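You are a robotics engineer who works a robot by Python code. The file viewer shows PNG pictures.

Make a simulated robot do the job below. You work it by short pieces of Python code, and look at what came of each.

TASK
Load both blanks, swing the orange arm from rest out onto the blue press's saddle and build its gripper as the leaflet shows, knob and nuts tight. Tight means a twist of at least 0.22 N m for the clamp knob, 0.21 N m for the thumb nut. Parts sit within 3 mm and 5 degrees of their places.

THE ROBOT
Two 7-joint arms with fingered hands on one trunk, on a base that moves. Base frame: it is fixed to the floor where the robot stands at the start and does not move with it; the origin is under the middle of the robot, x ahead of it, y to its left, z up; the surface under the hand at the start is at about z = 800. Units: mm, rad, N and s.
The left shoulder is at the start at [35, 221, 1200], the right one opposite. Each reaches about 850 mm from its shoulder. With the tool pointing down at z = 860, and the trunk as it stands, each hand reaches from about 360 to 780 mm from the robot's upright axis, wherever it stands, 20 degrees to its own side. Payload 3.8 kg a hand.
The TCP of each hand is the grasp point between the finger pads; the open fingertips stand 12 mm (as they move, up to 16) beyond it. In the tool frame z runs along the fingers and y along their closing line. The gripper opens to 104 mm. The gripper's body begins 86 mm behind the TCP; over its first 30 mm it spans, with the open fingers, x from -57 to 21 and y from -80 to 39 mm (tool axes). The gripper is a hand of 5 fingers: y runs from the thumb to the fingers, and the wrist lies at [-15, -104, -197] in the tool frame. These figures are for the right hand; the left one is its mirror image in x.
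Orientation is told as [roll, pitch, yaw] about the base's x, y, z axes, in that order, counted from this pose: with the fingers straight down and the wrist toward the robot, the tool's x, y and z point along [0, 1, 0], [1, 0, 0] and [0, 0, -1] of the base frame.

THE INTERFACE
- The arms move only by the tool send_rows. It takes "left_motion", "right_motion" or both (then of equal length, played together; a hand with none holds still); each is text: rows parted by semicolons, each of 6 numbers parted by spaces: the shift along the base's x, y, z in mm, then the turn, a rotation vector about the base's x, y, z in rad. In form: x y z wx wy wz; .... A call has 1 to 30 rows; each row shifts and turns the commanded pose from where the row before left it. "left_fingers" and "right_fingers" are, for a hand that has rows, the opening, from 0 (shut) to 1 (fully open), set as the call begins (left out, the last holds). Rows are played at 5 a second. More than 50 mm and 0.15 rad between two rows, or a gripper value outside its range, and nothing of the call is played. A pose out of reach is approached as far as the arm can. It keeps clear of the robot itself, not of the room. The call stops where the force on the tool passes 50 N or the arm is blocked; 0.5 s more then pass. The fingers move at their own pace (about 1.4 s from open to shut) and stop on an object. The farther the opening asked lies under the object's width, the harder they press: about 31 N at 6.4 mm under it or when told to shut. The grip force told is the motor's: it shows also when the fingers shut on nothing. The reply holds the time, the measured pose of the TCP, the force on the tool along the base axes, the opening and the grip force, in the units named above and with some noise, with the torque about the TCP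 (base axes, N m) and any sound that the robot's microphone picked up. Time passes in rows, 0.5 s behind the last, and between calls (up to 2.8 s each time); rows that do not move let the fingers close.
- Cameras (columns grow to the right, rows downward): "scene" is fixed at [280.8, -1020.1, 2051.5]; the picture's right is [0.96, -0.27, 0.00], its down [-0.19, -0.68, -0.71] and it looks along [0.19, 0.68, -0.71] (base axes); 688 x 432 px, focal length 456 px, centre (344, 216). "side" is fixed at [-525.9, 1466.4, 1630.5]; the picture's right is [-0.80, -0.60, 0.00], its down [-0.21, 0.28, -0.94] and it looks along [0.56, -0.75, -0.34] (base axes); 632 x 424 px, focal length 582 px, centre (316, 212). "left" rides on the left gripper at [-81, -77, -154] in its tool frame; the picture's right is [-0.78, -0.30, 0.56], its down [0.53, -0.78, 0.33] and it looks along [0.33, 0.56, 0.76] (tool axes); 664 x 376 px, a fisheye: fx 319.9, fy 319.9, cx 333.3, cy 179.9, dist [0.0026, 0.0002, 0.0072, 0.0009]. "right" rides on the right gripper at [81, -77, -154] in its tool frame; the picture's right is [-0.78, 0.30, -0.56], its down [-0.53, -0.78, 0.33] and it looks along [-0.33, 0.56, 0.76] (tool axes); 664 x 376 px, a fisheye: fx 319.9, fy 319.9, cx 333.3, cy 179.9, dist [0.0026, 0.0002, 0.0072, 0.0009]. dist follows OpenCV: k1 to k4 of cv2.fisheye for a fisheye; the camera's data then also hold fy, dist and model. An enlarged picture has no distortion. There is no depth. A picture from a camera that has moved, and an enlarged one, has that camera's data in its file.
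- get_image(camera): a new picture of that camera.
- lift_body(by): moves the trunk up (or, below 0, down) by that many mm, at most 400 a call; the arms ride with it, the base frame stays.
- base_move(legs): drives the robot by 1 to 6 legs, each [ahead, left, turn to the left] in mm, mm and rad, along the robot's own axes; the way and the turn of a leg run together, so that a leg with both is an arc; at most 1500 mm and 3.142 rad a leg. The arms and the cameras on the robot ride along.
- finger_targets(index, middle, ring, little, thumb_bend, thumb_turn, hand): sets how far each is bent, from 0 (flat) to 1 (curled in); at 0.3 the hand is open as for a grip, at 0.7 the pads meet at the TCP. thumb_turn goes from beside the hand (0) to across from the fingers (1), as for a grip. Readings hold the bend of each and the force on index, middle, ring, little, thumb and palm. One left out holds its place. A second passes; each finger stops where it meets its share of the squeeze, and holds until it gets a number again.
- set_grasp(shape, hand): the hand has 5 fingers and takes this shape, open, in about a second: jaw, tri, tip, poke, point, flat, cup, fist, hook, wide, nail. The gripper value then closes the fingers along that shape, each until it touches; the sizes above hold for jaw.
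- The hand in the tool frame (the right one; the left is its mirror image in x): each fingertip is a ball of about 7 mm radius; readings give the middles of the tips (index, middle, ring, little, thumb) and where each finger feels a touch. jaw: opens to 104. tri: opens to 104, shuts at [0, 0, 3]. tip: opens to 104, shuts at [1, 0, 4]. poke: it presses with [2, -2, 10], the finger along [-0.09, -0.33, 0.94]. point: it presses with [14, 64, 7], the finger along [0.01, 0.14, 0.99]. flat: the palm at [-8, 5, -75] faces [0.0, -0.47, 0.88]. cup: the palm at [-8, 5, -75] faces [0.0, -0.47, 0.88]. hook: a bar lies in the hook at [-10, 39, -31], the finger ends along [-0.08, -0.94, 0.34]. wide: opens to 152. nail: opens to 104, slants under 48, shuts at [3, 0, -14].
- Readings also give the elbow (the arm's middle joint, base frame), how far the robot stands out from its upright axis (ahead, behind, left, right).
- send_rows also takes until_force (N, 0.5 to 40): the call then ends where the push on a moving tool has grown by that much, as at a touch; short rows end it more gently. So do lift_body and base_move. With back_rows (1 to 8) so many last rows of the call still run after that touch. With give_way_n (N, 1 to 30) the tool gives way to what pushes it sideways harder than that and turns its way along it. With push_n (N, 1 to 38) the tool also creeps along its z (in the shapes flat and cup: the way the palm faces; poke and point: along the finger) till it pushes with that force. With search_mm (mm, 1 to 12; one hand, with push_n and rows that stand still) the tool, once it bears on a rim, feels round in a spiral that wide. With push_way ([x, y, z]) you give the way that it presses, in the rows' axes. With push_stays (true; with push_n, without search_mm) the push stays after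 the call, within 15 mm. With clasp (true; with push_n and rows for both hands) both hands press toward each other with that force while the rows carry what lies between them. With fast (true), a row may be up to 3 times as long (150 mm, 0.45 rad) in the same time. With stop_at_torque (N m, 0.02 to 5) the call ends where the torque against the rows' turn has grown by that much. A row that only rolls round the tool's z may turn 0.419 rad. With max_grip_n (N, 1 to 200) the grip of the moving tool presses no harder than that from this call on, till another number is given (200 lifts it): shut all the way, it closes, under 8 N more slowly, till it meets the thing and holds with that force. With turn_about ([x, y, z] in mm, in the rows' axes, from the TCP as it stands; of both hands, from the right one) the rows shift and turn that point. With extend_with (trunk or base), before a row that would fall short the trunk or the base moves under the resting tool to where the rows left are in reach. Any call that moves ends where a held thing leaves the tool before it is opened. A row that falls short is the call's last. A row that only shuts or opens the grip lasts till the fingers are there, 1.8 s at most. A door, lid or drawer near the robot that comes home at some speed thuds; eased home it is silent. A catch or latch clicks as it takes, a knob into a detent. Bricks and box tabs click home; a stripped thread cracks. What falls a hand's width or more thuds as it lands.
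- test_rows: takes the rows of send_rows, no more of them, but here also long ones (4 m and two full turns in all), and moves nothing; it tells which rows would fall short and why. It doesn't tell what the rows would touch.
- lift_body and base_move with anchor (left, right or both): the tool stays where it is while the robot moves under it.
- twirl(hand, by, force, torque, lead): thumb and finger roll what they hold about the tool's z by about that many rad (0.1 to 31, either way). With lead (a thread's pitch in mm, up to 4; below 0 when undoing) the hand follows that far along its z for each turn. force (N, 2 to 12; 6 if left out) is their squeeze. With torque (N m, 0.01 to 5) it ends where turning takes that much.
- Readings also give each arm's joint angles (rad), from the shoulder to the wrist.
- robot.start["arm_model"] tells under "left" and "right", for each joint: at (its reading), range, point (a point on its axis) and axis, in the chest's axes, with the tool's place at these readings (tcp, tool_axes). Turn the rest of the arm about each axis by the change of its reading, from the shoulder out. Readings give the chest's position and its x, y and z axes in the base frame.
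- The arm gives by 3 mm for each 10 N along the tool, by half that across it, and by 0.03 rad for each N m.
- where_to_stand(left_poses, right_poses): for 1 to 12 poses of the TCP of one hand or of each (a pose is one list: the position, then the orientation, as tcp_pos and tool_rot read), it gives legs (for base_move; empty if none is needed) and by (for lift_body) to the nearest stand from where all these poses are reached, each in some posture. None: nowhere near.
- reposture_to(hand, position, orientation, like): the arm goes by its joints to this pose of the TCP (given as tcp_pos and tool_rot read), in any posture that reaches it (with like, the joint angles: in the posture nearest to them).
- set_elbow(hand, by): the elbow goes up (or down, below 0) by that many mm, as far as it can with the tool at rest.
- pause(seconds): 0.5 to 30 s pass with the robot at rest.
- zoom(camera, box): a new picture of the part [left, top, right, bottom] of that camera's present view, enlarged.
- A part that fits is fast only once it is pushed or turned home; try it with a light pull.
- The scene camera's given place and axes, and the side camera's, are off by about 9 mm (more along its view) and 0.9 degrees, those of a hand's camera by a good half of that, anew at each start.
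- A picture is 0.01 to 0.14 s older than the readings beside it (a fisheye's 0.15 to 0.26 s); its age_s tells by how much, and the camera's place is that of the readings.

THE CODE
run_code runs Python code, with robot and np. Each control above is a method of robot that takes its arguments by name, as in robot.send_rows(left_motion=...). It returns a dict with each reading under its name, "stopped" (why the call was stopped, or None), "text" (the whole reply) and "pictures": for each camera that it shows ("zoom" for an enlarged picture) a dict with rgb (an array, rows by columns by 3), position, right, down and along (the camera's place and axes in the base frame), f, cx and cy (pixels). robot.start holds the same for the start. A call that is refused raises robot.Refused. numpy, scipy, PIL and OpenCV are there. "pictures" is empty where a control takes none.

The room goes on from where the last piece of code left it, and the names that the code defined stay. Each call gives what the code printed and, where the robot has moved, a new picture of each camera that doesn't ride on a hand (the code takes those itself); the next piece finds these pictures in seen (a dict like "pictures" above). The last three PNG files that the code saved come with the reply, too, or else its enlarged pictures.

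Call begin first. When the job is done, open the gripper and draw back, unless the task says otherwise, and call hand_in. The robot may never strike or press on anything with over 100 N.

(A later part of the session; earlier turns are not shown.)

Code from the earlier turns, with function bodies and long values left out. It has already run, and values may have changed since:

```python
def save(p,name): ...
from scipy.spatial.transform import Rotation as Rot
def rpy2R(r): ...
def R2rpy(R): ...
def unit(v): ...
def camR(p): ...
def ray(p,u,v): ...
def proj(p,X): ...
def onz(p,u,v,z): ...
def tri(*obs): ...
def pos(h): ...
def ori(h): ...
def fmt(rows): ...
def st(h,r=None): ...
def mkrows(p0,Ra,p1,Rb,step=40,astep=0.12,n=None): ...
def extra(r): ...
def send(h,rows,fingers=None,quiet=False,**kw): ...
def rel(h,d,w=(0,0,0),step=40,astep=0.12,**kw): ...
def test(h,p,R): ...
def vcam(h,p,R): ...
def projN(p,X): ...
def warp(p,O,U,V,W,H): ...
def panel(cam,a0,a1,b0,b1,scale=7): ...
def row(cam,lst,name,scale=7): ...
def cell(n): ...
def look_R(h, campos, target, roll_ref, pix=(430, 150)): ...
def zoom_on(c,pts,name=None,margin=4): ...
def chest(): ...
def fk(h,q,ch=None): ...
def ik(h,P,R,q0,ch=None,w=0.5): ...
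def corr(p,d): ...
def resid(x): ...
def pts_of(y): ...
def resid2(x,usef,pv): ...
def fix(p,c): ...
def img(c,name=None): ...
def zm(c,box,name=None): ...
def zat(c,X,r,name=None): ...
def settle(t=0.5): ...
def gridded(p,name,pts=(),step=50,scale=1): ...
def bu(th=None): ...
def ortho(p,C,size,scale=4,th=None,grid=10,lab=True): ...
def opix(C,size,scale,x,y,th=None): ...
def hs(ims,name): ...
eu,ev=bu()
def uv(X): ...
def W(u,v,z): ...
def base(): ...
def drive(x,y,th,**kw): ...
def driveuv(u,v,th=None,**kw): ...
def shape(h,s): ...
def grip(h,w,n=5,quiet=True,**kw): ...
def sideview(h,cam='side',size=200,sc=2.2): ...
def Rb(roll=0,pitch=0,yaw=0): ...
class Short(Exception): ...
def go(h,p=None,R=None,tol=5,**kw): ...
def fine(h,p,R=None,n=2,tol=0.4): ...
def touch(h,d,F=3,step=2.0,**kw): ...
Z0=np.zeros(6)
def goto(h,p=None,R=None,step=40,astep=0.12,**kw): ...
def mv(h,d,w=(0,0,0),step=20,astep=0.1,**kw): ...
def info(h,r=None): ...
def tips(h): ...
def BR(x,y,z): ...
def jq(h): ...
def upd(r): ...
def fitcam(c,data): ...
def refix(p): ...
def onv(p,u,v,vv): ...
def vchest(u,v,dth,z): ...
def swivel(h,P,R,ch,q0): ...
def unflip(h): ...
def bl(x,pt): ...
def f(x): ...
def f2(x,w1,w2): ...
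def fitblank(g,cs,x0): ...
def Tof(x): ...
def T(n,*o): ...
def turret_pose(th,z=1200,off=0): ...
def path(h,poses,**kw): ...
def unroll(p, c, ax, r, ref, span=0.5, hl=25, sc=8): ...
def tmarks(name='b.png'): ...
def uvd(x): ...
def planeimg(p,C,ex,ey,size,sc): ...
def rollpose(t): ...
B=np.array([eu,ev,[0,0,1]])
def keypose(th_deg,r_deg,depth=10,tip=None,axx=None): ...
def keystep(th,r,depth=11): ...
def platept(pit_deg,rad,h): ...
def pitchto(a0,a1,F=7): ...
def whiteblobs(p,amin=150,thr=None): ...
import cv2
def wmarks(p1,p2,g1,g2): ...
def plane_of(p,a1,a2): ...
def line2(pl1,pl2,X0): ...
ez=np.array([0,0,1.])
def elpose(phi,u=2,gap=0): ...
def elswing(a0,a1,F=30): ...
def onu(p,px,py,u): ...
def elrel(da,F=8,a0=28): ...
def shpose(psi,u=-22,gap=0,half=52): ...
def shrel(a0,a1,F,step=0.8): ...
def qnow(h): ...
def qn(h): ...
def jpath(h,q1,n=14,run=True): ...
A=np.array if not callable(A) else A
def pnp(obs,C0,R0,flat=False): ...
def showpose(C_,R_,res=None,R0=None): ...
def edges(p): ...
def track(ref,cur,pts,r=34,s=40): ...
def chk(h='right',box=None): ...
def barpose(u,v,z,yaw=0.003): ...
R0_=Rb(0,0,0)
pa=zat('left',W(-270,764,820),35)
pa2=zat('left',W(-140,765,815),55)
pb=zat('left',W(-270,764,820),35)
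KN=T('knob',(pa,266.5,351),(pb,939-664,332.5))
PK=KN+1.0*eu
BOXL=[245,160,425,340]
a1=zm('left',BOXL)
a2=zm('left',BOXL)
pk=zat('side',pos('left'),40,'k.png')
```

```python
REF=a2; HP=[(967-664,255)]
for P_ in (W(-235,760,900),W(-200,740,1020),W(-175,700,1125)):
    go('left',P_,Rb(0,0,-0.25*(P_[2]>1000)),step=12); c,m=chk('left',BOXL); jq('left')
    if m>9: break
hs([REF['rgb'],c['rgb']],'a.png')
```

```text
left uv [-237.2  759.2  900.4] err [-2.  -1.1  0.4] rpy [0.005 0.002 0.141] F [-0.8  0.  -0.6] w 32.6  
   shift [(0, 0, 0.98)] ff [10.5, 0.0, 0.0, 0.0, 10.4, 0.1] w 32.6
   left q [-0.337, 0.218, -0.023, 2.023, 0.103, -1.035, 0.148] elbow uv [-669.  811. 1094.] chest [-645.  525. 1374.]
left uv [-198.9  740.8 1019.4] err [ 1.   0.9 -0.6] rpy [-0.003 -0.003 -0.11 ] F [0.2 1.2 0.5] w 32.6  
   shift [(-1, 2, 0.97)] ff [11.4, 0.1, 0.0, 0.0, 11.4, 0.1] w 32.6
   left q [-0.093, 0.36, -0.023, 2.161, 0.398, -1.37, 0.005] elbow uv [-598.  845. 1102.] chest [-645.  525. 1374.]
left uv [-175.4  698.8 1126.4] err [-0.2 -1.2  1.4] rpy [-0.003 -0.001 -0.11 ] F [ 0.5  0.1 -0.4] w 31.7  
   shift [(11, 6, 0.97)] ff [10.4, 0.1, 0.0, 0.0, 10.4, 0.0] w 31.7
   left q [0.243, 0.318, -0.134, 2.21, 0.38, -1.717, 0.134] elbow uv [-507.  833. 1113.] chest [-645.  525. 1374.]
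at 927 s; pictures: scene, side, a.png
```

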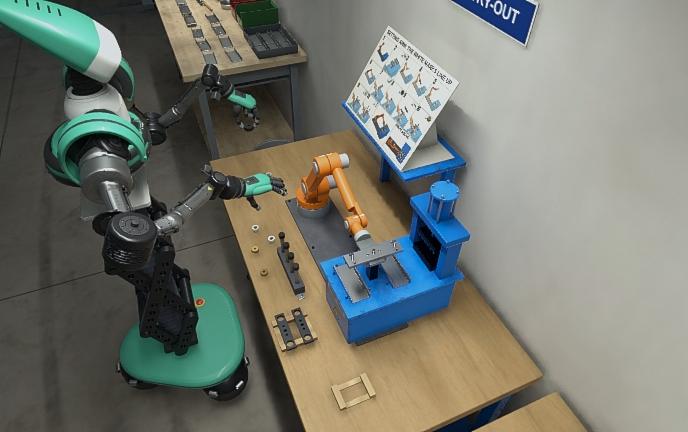

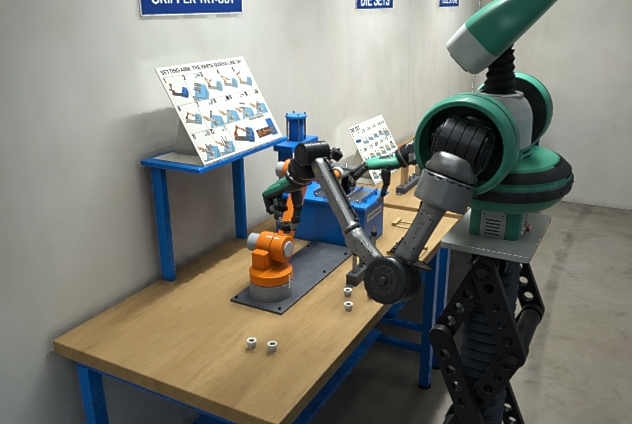

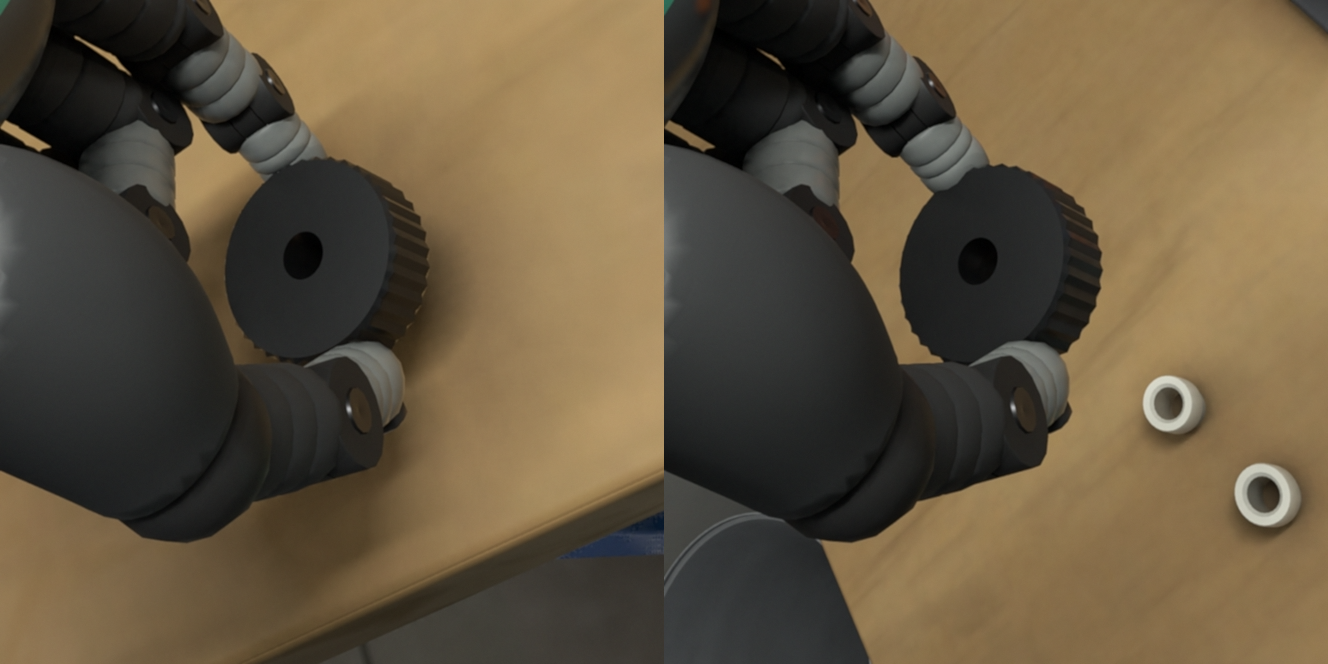

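```python
n=20; rows=[np.r_[(W(-190,690,836)-pos('left'))/n,0,0,0]]*n
r=send('left',rows,quiet=True,max_grip_n=6); info('left',r); c,m=chk('left',BOXL)
touch('left',[0,0,-20],F=2,step=2); c2_,m=chk('left',BOXL); tips('left')
hs([c['rgb'],c2_['rgb']],'a.png'); pk=zat('side',pos('left'),40,'k.png')
```

```text
left uv [-189.4  692.   836.2] rpy [-0.003 -0.001 -0.11 ] F [ 0.1  0.1 -1.2] M [ 0.01 -0.05  0.  ] w 31.7 g 6.2 ff [5.8, 0.0, 0.0, 0.0, 5.7, 0.0] 
   shift [(11, 5, 0.89)] ff [5.8, 0.0, 0.0, 0.0, 5.7, 0.0] w 31.7
left touch uv [-190.3  689.4  824.1] F [-0.4  0.   0.4] M [0.   0.   0.02] ff [5.0, 0.1, 0.0, 0.0, 5.2, 0.0] stopped in row 9 (left hand): the force on the tool changed by as much as was asked; the commanded pose now lies on the row's line, as far along as the tool got stopped in row 9 (left hand): the force on the tool changed by as much as was asked; the commanded pose now lies on the row's line, as far along as the tool got
   shift [(9, 8, 0.91)] ff [5.0, 0.1, 0.0, 0.0, 5.2, 0.0] w 33.2
  tips [[-0.7, 22.5, 3.9], [9.9, -3.2, -58.7], [24.9, -3.5, -66.4], [36.4, -5.1, -69.9], [2.9, -24.9, 2.7]] touch [[-1.9, 16.9, 4.1], None, None, None, [0.5, -19.4, 2.8]]
at 934 s; pictures: scene, side, a.png, k.png
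```

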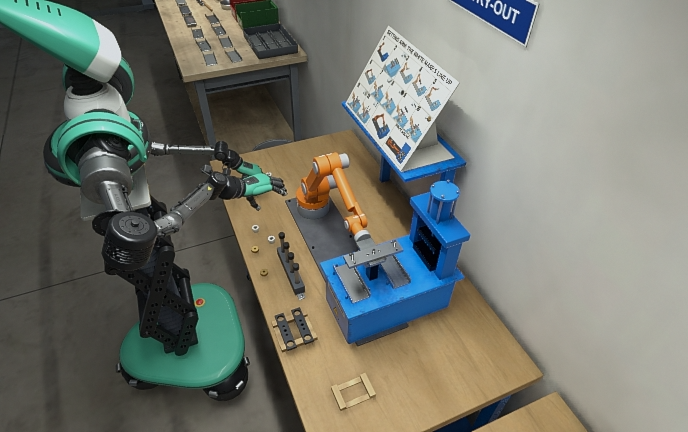

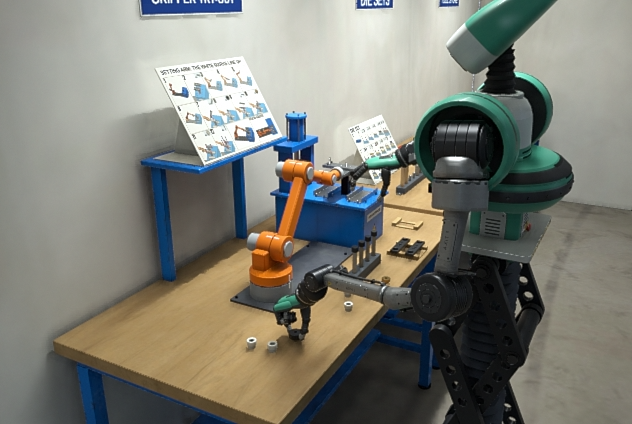

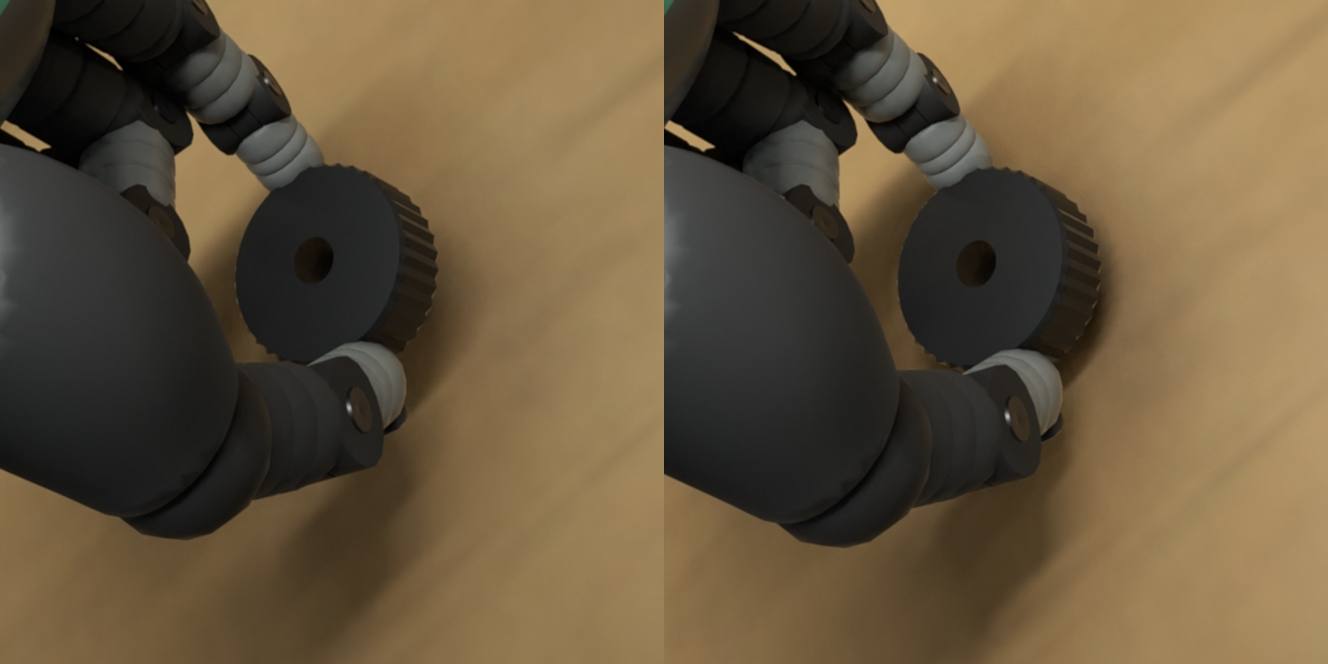

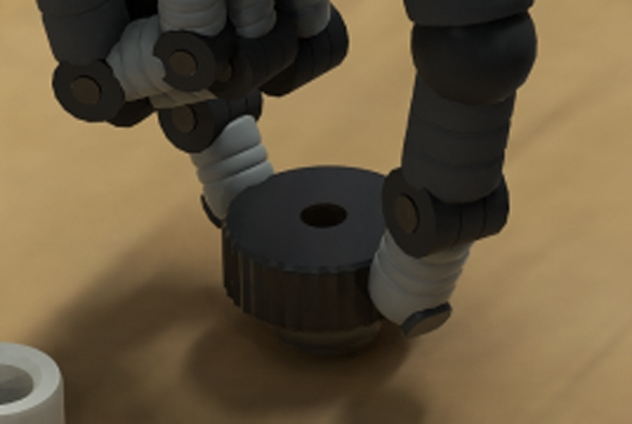

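```python
grip('left',52,n=5); info('left'); settle(0.5)
a1=zm('left',BOXL); save(a1,'a.png')
def darkblob(p,guess,r=45):
    g=cv2.GaussianBlur(p['rgb'].astype(np.float32).mean(2),(0,0),1.2); x,y=map(int,guess)
    w_=g[y-r:y+r,x-r:x+r]; return w_
print(proj(a1,pos('left')))
```

```text
left uv [-190.2  689.4  824.1] rpy [-0.003 -0.003 -0.11 ] F [ 0.1  0.  -0.2] M [0. 0. 0.] w 51.1 g 0.1 ff [0.0, 0.0, 0.0, 0.0, 0.1, 0.0] 
[317.001 245.184]
at 936 s; pictures: scene, side, a.png
```

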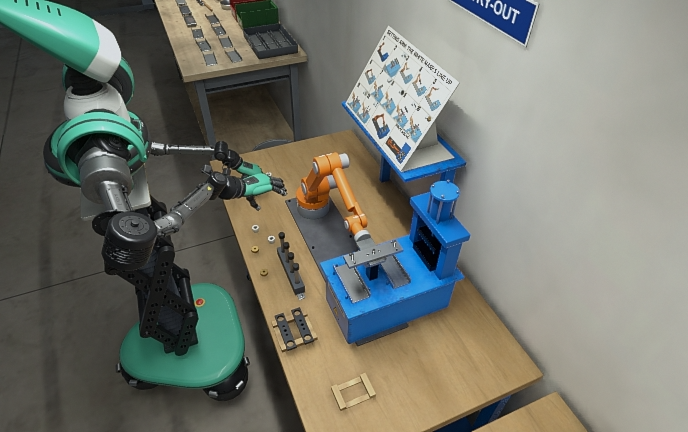

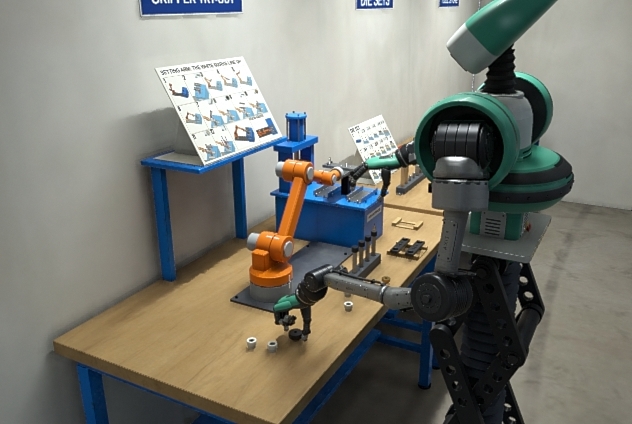

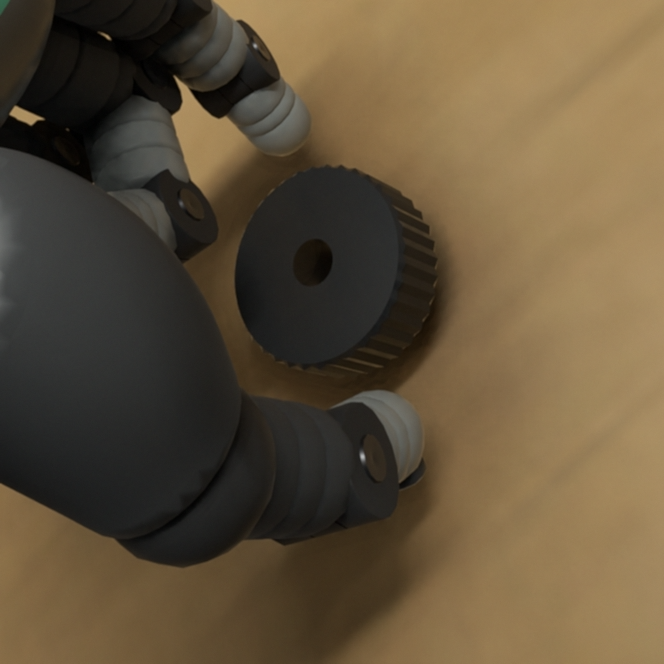

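```python
Xk=onz(a1,313,262.5,825.0); Rl=ori('left'); print(uv(Xk),'in tool',Rl.T@(Xk-pos('left')))
Rk_=Rb(0,0,-0.25); PK=Xk+Rk_@A([0,1.2,0]); PK[2]=820.3
mv('left',[0,0,6],step=3); fine('left',PK,Rk_,n=4); settle(0.5); a1=zm('left',BOXL); Xk2=onz(a1,*proj(a1,Xk),825); print('in tool',ori('left').T@(Xk-pos('left')))
grip('left',20,n=12,max_grip_n=6); info('left'); tips('left')
mv('left',[0,0,12],step=4); tips('left'); a2=zm('left',BOXL); hs([a1['rgb'],a2['rgb']],'a.png'); print(proj(a1,Xk))
```

```text
[-192.829  691.458  825.   ] in tool [ 1.35  -3.096 -1.007]
left uv [-189.7  691.5  829.4] rpy [-0.003 -0.001 -0.11 ] F [-0.08 -0.23  0.14] M [0.   0.01 0.  ] w 51.1 g 0.1 ff [0.1, 0.1, 0.0, 0.1, 0.1, 0.0] 
left fine uv [-190.6  693.6  820.5] err [0.7 2.5 0.2] [-0.004 -0.002  0.002]
in tool [-2.538 -1.76  -4.393]
left uv [-190.5  693.5  820.5] rpy [-0.004 -0.002 -0.108] F [ 0.2 -0.8 -0.6] M [0.01 0.04 0.  ] w 29.8 g 6.2 ff [5.6, 0.0, 0.0, 0.0, 5.8, 0.0] 
  tips [[0.1, 21.5, 4.0], [8.9, -1.7, -59.2], [25.1, -4.6, -66.4], [36.8, -4.7, -71.7], [-0.6, -25.4, 3.3]] touch [[-0.2, 17.2, 4.0], None, None, None, [0.0, -19.9, 2.3]]
left uv [-192.6  694.   833.6] rpy [-0.004 -0.002 -0.108] F [-0.26  0.   -0.39] M [ 0.01 -0.05 -0.01] w 29.8 g 6.1 ff [5.7, 0.1, 0.0, 0.0, 5.7, 0.0] 
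  tips [[0.1, 21.5, 4.0], [8.9, -1.7, -59.2], [25.1, -4.6, -66.4], [36.8, -4.7, -71.7], [-0.6, -25.4, 3.3]] touch [[-0.6, 17.1, 4.2], None, None, None, [0.0, -20.6, 3.0]]
[306.818 257.671]
at 945 s; pictures: scene, side, a.png
```

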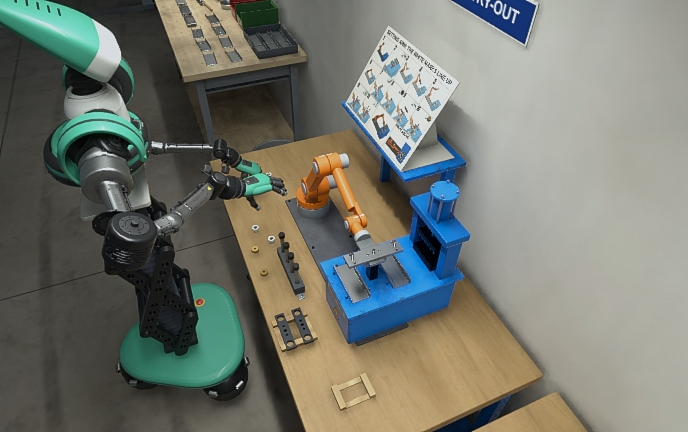

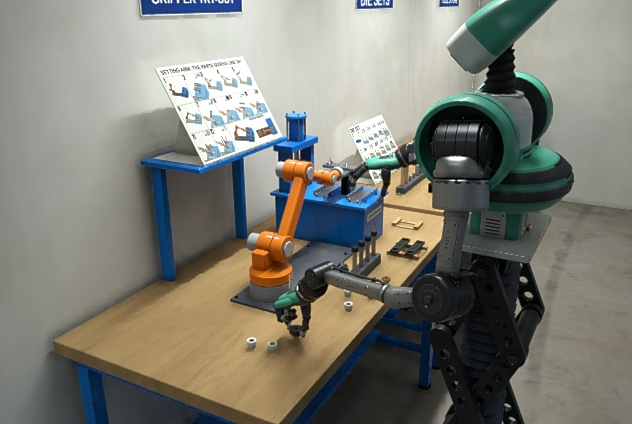

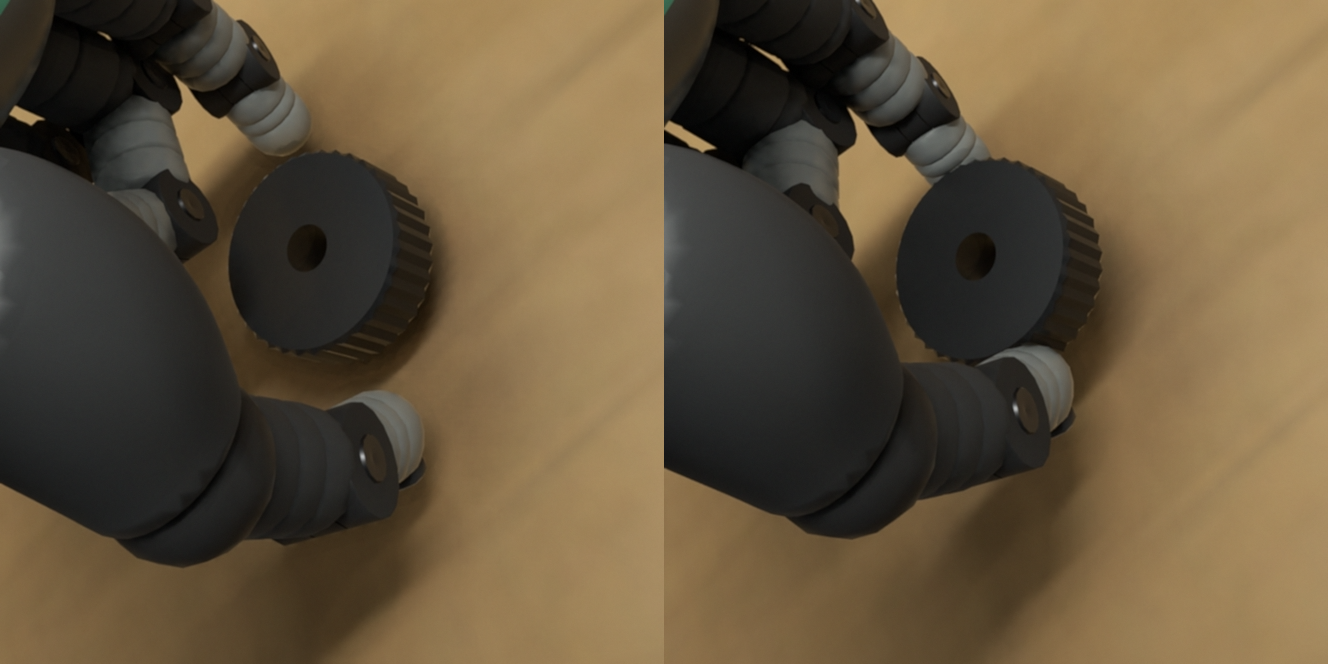

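```python
def fine2(h,p,R=None,n=6,tol=0.6,gain=0.6,verbose=True):
    R=ori(h) if R is None else R
    for k in range(n):
        d=A(p)-pos(h); w=Rot.from_matrix(R@ori(h).T).as_rotvec()
        if np.linalg.norm(d)<tol and np.linalg.norm(w)<0.008: break
        w=w*(np.linalg.norm(w)>0.006)
        send(h,[np.r_[d,w]*gain,np.zeros(6),np.zeros(6)],quiet=True)
    if verbose: print(h,'fine2',k,'uv',uv(pos(h)).round(1),'err',(B@(pos(h)-p)).round(1),Rot.from_matrix(ori(h)@R.T).as_rotvec().round(3))
def toolpt(h,p,px,py,zt):
    o,d=ray(p,px,py); Rh=ori(h); o_=Rh.T@(o-pos(h)); d_=Rh.T@d; return o_+d_*(zt-o_[2])/d_[2]
print('held',toolpt('left',a2,312,256,-4.4))
REF=a2; HP=[(312,256)]
touch('left',[0,0,-16],F=1.5,step=1.5); grip('left',52,n=5)
for it in range(4):
    settle(0.5); c=zm('left',BOXL); (dx,dy,sc),=track(REF,c,HP); zt=pos('left')[2]-825
    e=toolpt('left',c,312+dx,256+dy,zt)-A([0,-1.6,-4.4]); print(it,dx,dy,sc,e.round(1))
    if abs(e[0])<0.8 and abs(e[1])<1.5 and abs(e[2])<1.5: break
    send('left',[np.r_[ori('left')@e*0.8,0,0,0],Z0,Z0],quiet=True)
save(c,'a.png')
```

```text
held [-3.734 -1.992 -4.4  ]
left touch uv [-192.3  692.5  821.4] F [ 0.2  0.  -0.3] M [ 0.   -0.01  0.02] ff [6.0, 0.1, 0.0, 0.0, 5.9, 0.0] stopped in row 11 (left hand): the force on the tool changed by as much as was asked; the commanded pose now lies on the row's line, as far along as the tool got stopped in row 11 (left hand): the force on the tool changed by as much as was asked; the commanded pose now lies on the row's line, as far along as the tool got
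0 -1 -1 0.98 [-2.3 -0.   0.6]
1 -11 3 0.98 [0.1 0.2 0.3]
at 951 s; pictures: scene, side, a.png
```

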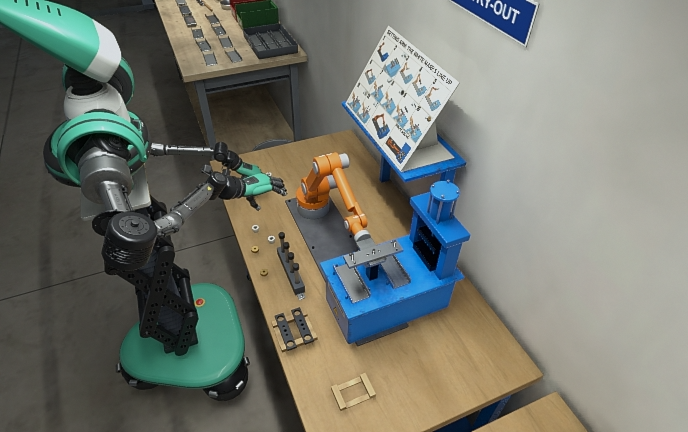

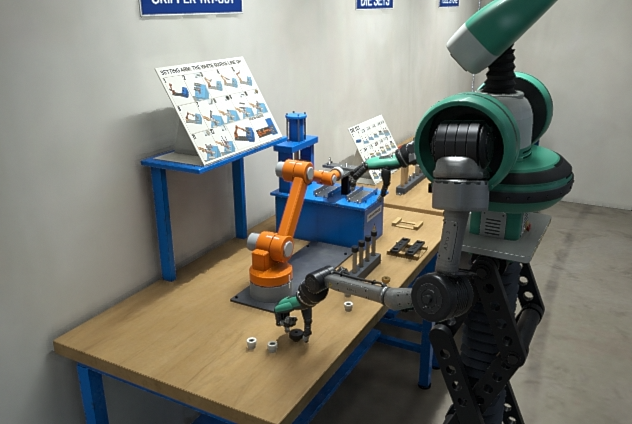

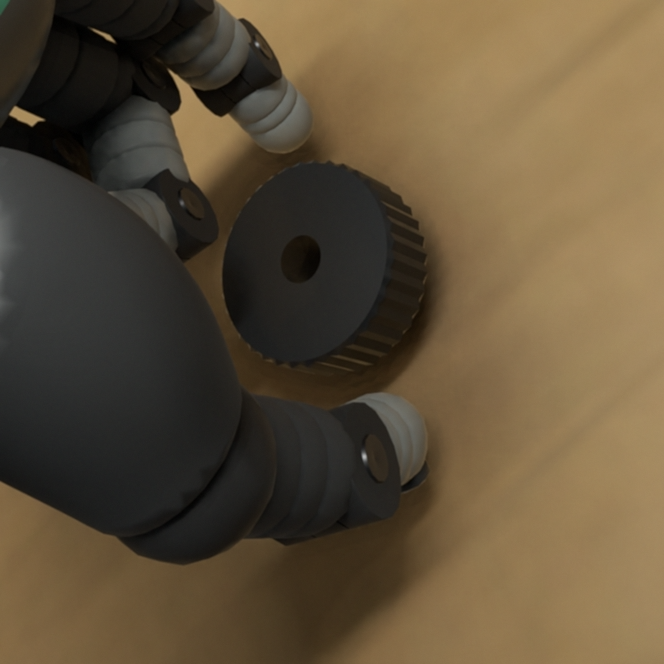

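```python
grip('left',20,n=10,max_grip_n=6); info('left'); tips('left'); zpick=pos('left')[2]
mv('left',[0,0,12],step=4); REF=zm('left',BOXL); (dx,dy,sc),=track(a2,REF,[(312,256)]); HP=[(312+dx,256+dy)]; print(HP,toolpt('left',REF,*HP[0],zpick-825))
for P_ in (W(-190,690,920),W(-190,690,1020),W(-180,690,1130)):
    go('left',P_,Rk_,step=12); c,m=chk('left',BOXL)
    if m>5: break
hs([REF['rgb'],c['rgb']],'a.png')
```

```text
left uv [-192.1  689.8  820.8] rpy [-0.004 -0.002 -0.108] F [ 0.5  0.  -0.8] M [0.   0.03 0.  ] w 30.5 g 6.6 ff [5.7, 0.1, 0.0, 0.0, 5.6, 0.0] 
  tips [[-0.2, 22.3, 4.7], [8.4, -2.4, -58.8], [25.6, -4.3, -66.0], [37.0, -6.5, -71.3], [-0.1, -25.1, 3.0]] touch [[0.7, 17.3, 4.0], None, None, None, [0.2, -20.2, 2.4]]
left uv [-192.6  689.2  830.8] rpy [-0.004 -0.002 -0.108] F [-0.09  0.32 -0.41] M [ 0.   -0.02  0.01] w 30.5 g 6.5 ff [5.7, 0.0, 0.1, 0.0, 5.6, 0.1] 
[(299, 261)] [ 1.977 -0.239 -4.2  ]
left uv [-189.4  691.2  921. ] err [0.4 1.3 1. ] rpy [ 0.002  0.003 -0.11 ] F [ 0.3  0.  -0.1] w 30.5  
   shift [(0, 0, 0.86)] ff [5.5, 0.0, 0.0, 0.0, 5.5, 0.1] w 30.5
left uv [-188.8  690.3 1020.4] err [1.1 0.5 0.4] rpy [ 0.002  0.003 -0.11 ] F [ 0.4 -0.1 -1. ] w 31.5  
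   shift [(-2, -1, 0.85)] ff [5.9, 0.0, 0.1, 0.0, 6.0, 0.0] w 31.5
left uv [-180.8  690.4 1130.8] err [-0.9  0.3  0.8] rpy [ 0.    -0.007 -0.112] F [ 0.3  0.  -0.4] w 31.9  
   shift [(-2, -1, 0.86)] ff [6.0, 0.0, 0.1, 0.1, 5.9, 0.0] w 31.9
at 962 s; pictures: scene, side, a.png
```

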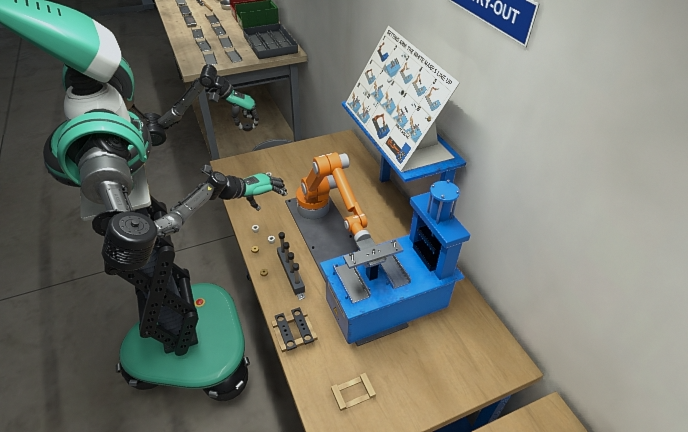

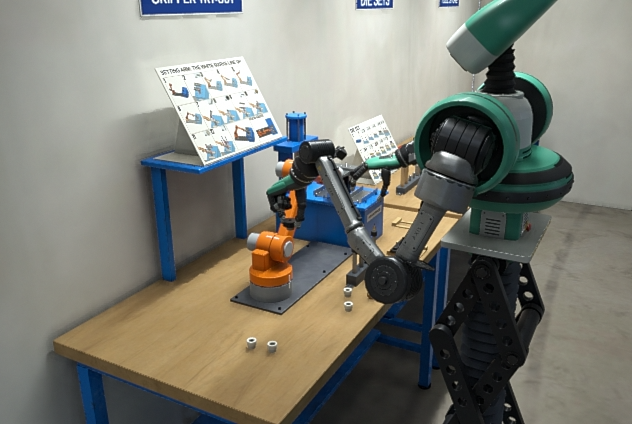

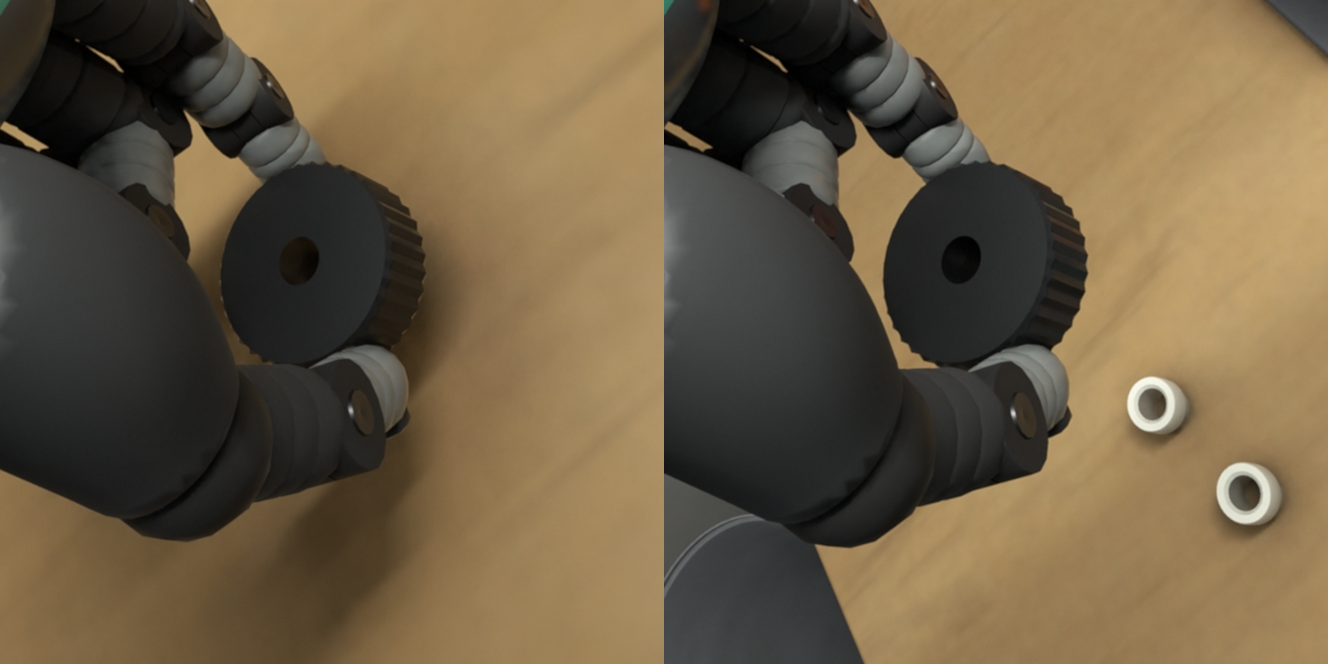

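```python
driveuv(-612,250); c,m=chk('left',BOXL)
if m<6:
    driveuv(-571,-10); c,m=chk('left',BOXL)
info('left'); info('right'); jq('left')
for yaw in (-0.3,-0.6,-0.9): print(yaw,test('left',W(-1,1,1125),Rb(0,0,yaw))[:120])
save(c,'a.png')
```

```text
base [-44.5   -50.6     0.139] uv [-620.204  253.425    0.   ]  None
   shift [(-1, 1, 0.86)] ff [5.2, 0.0, 0.1, 0.0, 5.2, 0.1] w 31.2
base [  44.5   -306.6      0.133] uv [-567.798  -12.49     0.   ]  None
   shift [(3, 3, 0.83)] ff [5.7, 0.1, 0.0, 0.0, 5.7, 0.0] w 31.7
left uv [-135.1  158.  1130.1] rpy [ 0.    -0.008 -0.105] F [ 0.   0.3 -0.2] M [ 0.01 -0.01  0.01] w 31.7 g 6.0 ff [5.7, 0.1, 0.0, 0.0, 5.7, 0.0] 
right uv [-168.4 -220.8 1103.1] rpy [-0.004 -0.351  0.442] F [-0.2  1.   0.3] M [-0.01 -0.02 -0.04] w 68.2 g 0.0 ff [0.1, 0.1, 0.1, 0.1, 0.1, 0.0] 
   left q [0.237, 0.309, -0.155, 2.234, 0.361, -1.728, 0.148] elbow uv [-463.  292. 1109.] chest [-598.   -9. 1374.]
-0.3 every row is in reach
left fingertips at the last pose, as now bent (base frame): [[627.0, -221.0, 1121.0], [604.0, -209
-0.6 every row is in reach
left fingertips at the last pose, as now bent (base frame): [[625.0, -227.0, 1121.0], [607.0, -209
-0.9 every row is in reach
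left fingertips at the last pose, as now bent (base frame): [[621.0, -232.0, 1121.0], [609.0, -210
at 967 s; pictures: scene, side, a.png
```

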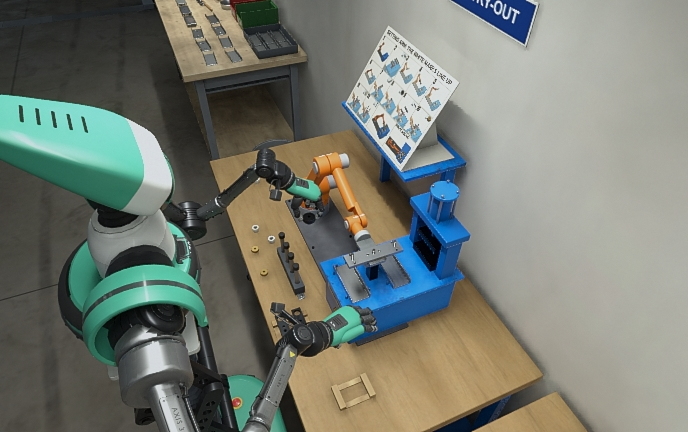

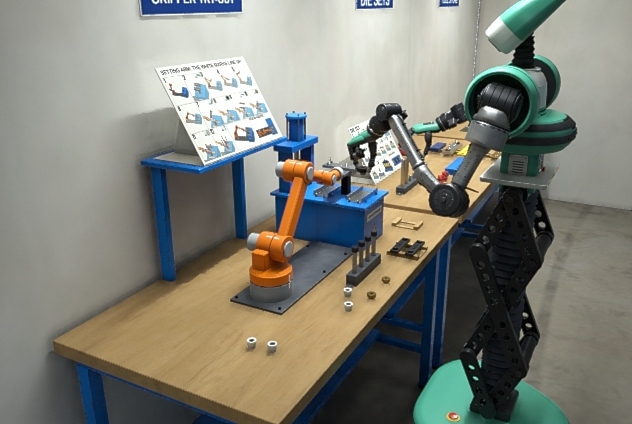

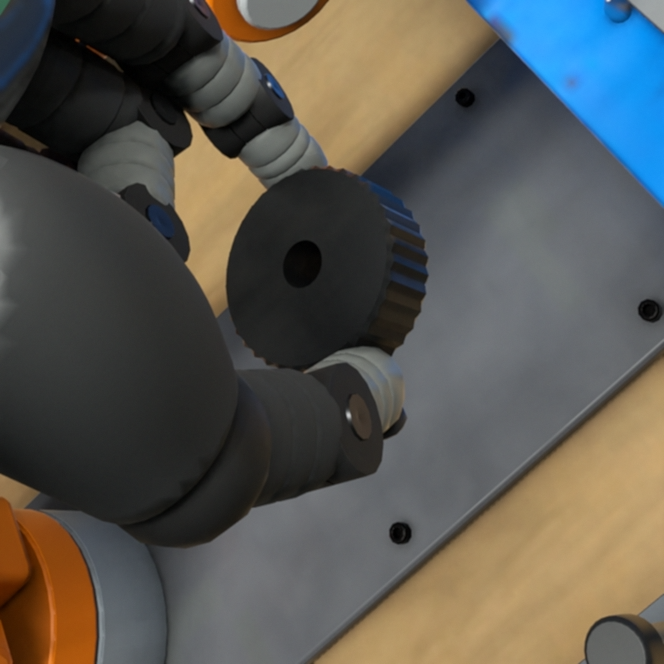

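```python
RK=Rb(0,0,-0.7)
go('left',W(-70,70,1140),Rb(0,0,-0.5),step=12); c,m=chk('left',BOXL)
go('left',W(-0.5,0.5,1128),RK,step=10); c,m=chk('left',BOXL); jq('left')
P_,R_=look_R('right',W(-150,-260,1150),W(0,0,1100),Rb(0.3,-0.8,0.5),pix=(200,200)); print(uv(P_),R2rpy(R_)); print(test('right',P_,R_)[:200])
save(c,'a.png')
```

```text
left uv [ -68.6   67.  1139.2] err [ 1.8 -2.7 -0.8] rpy [-0.001 -0.005 -0.359] F [-0.4 -0.4 -0.7] w 30.0  
   shift [(6, 3, 0.82)] ff [5.5, 0.0, 0.0, 0.1, 5.4, 0.0] w 30.0
left uv [  -1.5    1.3 1129.8] err [-1.1  0.7  1.8] rpy [ 0.004  0.009 -0.557] F [ 0.4 -0.6 -0.3] w 31.0  
   shift [(4, 3, 0.84)] ff [5.8, 0.1, 0.0, 0.0, 5.7, 0.1] w 31.0
   left q [0.848, 0.199, -0.618, 1.443, 0.674, -1.398, -0.042] elbow uv [-323.  248. 1202.] chest [-598.  -12. 1374.]
[   4.263 -153.22  1118.269] [ 0.543 -0.986  0.691]
every row is in reach
right fingertips at the last pose, as now bent (base frame): [[644.0, -347.0, 1154.0], [659.0, -353.0, 1149.0], [672.0, -363.0, 1147.0], [684.0, -380.0, 1149.0], [612.0, -380.0,
at 973 s; pictures: scene, side, a.png
```

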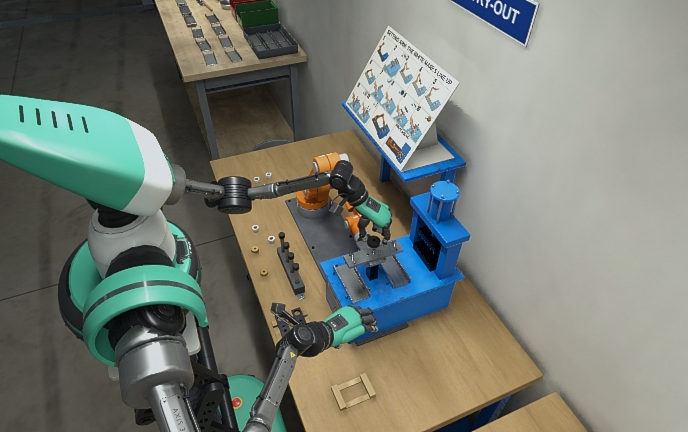

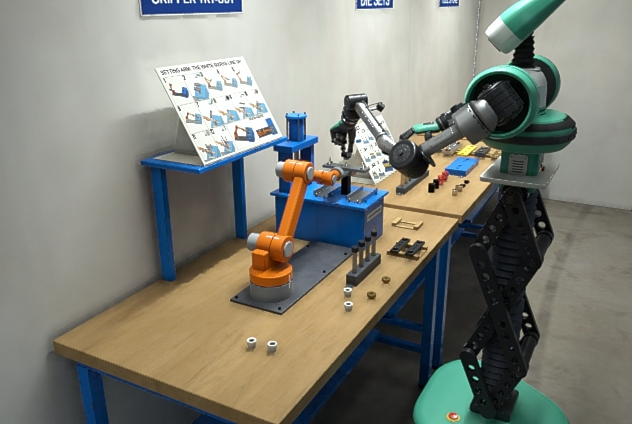

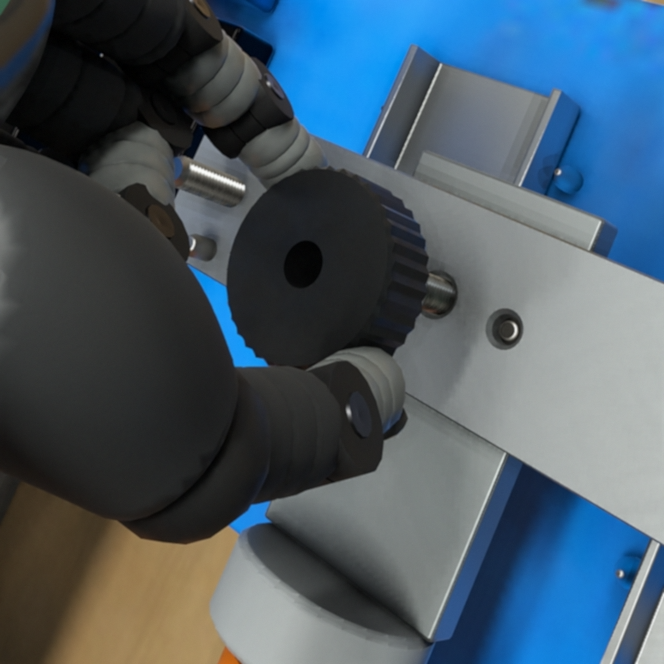

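```python
go('right',P_,R_,step=20); jq('right'); settle(0.5)
pb=zat('right',W(0,0,1108),40,'r.png'); pa=zm('left',BOXL,'l.png')
```

```text
right uv [   3.4 -154.5 1117.6] err [-0.7 -1.4 -0.7] rpy [ 0.542 -0.986  0.688] F [-0.5  0.   0.5] w 68.2  
   right q [0.606, 0.745, -0.787, 1.25, -0.232, 0.759, 1.447] elbow uv [-412. -418. 1197.] chest [-598.  -13. 1374.]
at 976 s; pictures: scene, side, r.png, l.png
```

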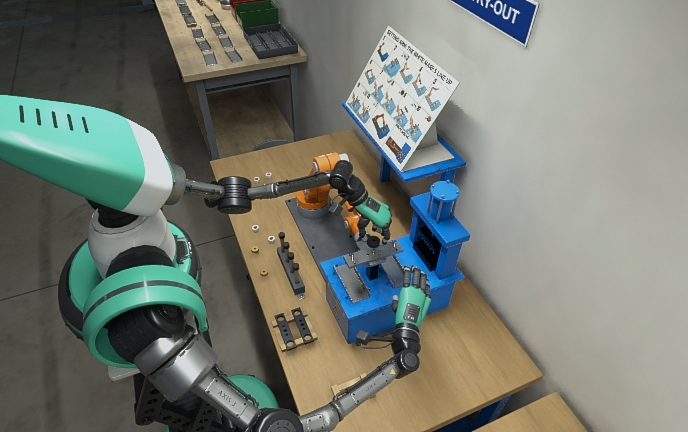

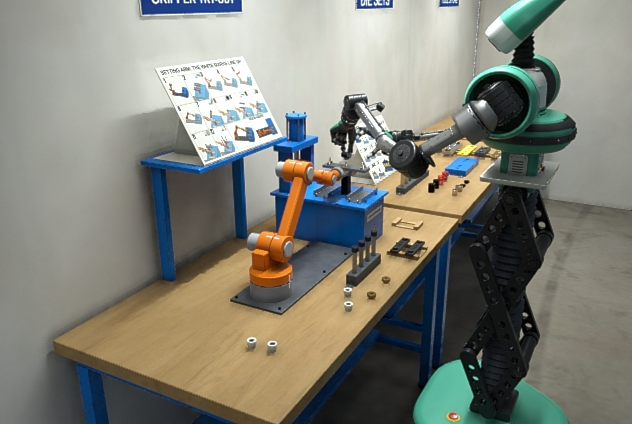

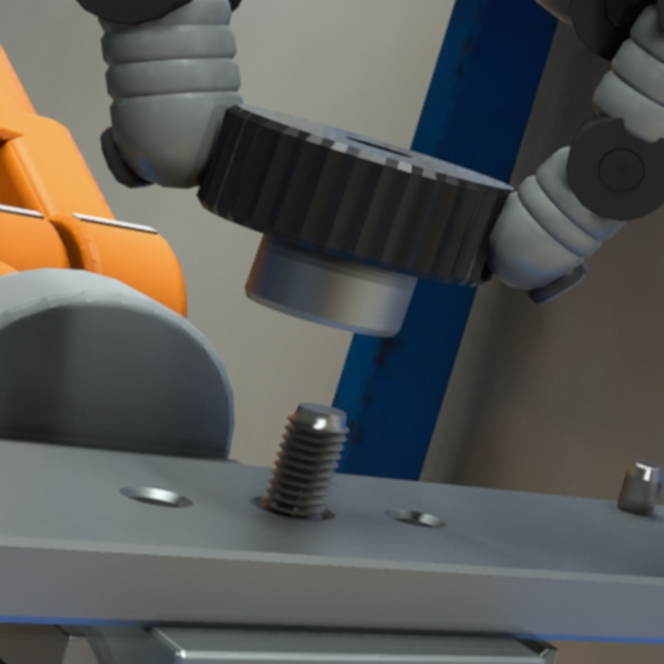

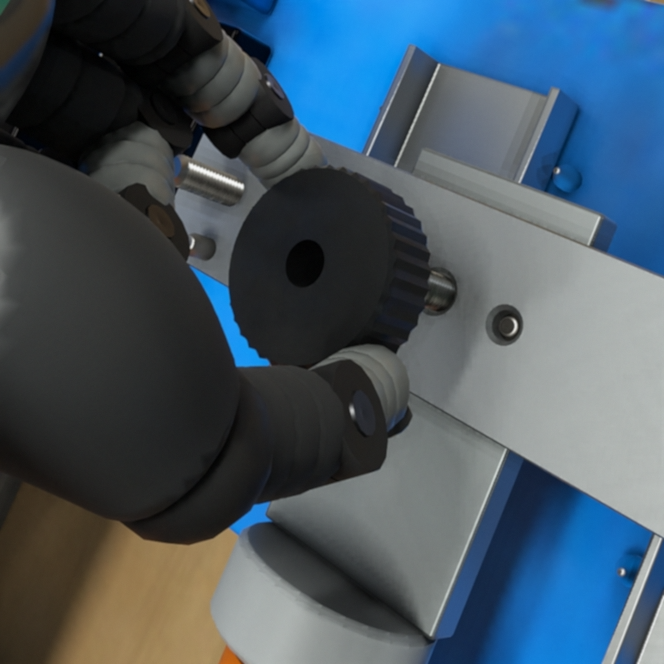

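```python
KT=T('knob top',(pb,377,148),(pa,305,263)); HN=T('near dowel hole',(pb,156,497),(pa,504,325)); HC=T('centre hole',(pb,292,508),(pa,437,291))
print('stud top pred',proj(pb,HN+18*eu+14*ez),'hub bottom pred',proj(pb,KT-24*ez))
d=(HN+18*eu)-KT; print('need',(B@d).round(1))
```

```text
knob top [  -2.6    3.3 1132.1] [0.2, 0.2]
near dowel hole [ -19.     0.3 1082. ] [0.3, 0.3]
centre hole [  -1.3   -0.  1082. ] [0.1, 0.1]
stud top pred [324.344 408.611] hub bottom pred [328.046 316.376]
need [  1.6  -3.  -50.1]
at 976 s; pictures: none, as the robot has not moved
```

```python
mv('left',1.7*eu-3.3*ev-10*ez,step=4); settle(0.5)
pb=zat('right',W(0,0,1100),32,'r.png'); pa=zm('left',BOXL,'l.png')
```

```text
left uv [   0.9   -2.3 1119.9] rpy [ 0.002  0.008 -0.565] F [-0.06  0.02 -0.78] M [0.   0.02 0.  ] w 29.8 g 5.6 ff [5.7, 0.0, 0.0, 0.0, 5.5, 0.0]
at 978 s; pictures: scene, side, r.png, l.png
```

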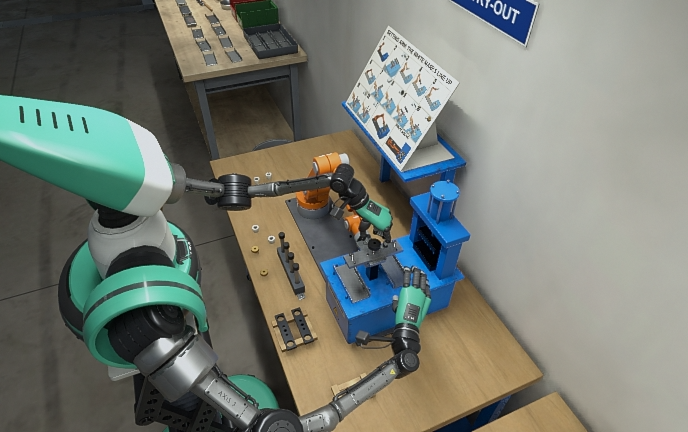

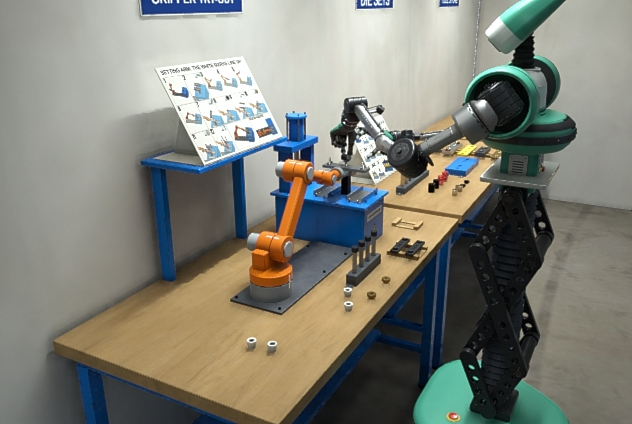

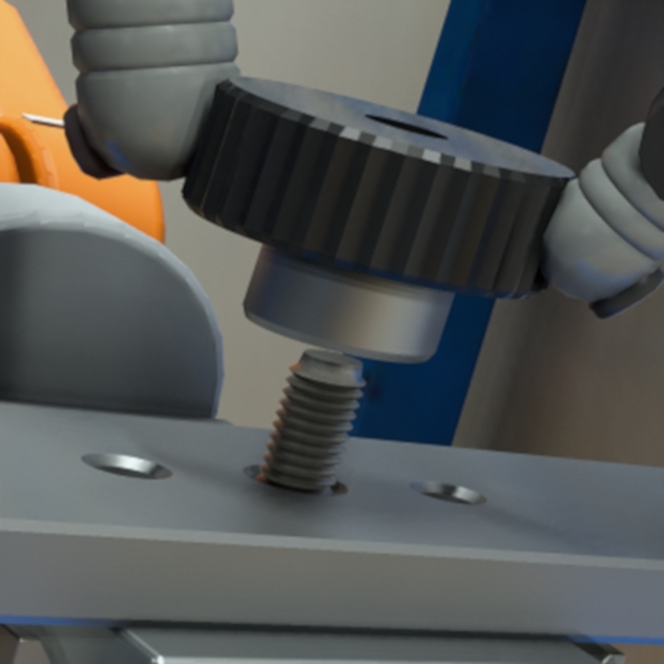

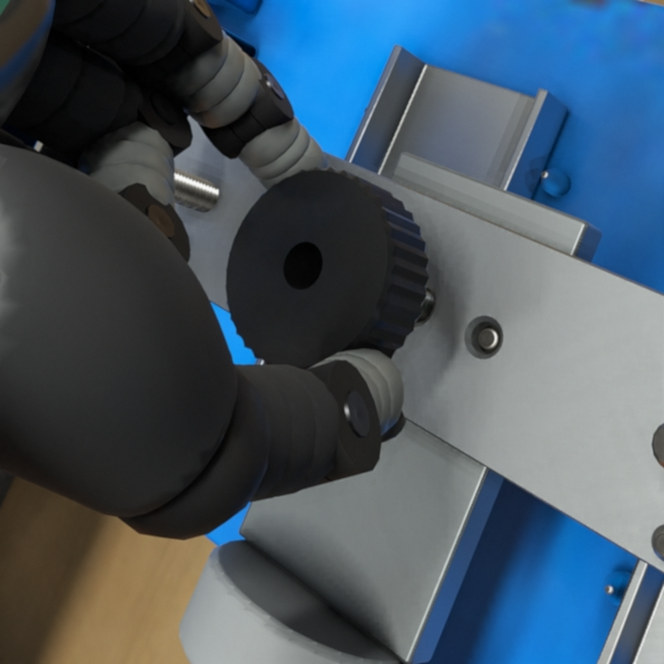

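```python
KT=T('knob top',(pb,406,126),(pa,303,266)); HN=T('near dowel hole',(pb,127,466),(pa,484,337))
d=(HN+18*eu)-KT; print('need',(B@d).round(1))
lat=d.copy(); lat[2]=0
if np.linalg.norm(lat)<1.3:
    touch('left',lat*0.5+[0,0,-10],F=2,step=0.7); settle(0.5); info('left')
pb=zat('right',W(0,0,1100),32,'r.png'); pa=zm('left',BOXL,'l.png')
```

```text
knob top [   0.1    0.9 1122.5] [0.5, 0.5]
near dowel hole [ -18.3    0.6 1082. ] [0.7, 0.7]
need [ -0.3  -0.3 -40.4]
left touch uv [   1.8   -2.8 1108.1] F [ 0.   0.5 -0.8] M [-0.03 -0.06  0.01] ff [5.0, 0.0, 0.1, 0.0, 5.7, 0.0] stopped in row 15 (left hand): the force on the tool changed by as much as was asked; the commanded pose now lies on the row's line, as far along as the tool got stopped in row 15 (left hand): the force on the tool changed by as much as was asked; the commanded pose now lies on the row's line, as far along as the tool got
left uv [   1.8   -2.8 1108.1] rpy [ 0.003  0.006 -0.564] F [-1.2  0.7 -2.2] M [ 0.01 -0.1  -0.02] w 32.2 g 5.6 ff [4.9, 0.1, 0.0, 0.0, 5.9, 0.0]
at 982 s; pictures: scene, side, r.png, l.png
```

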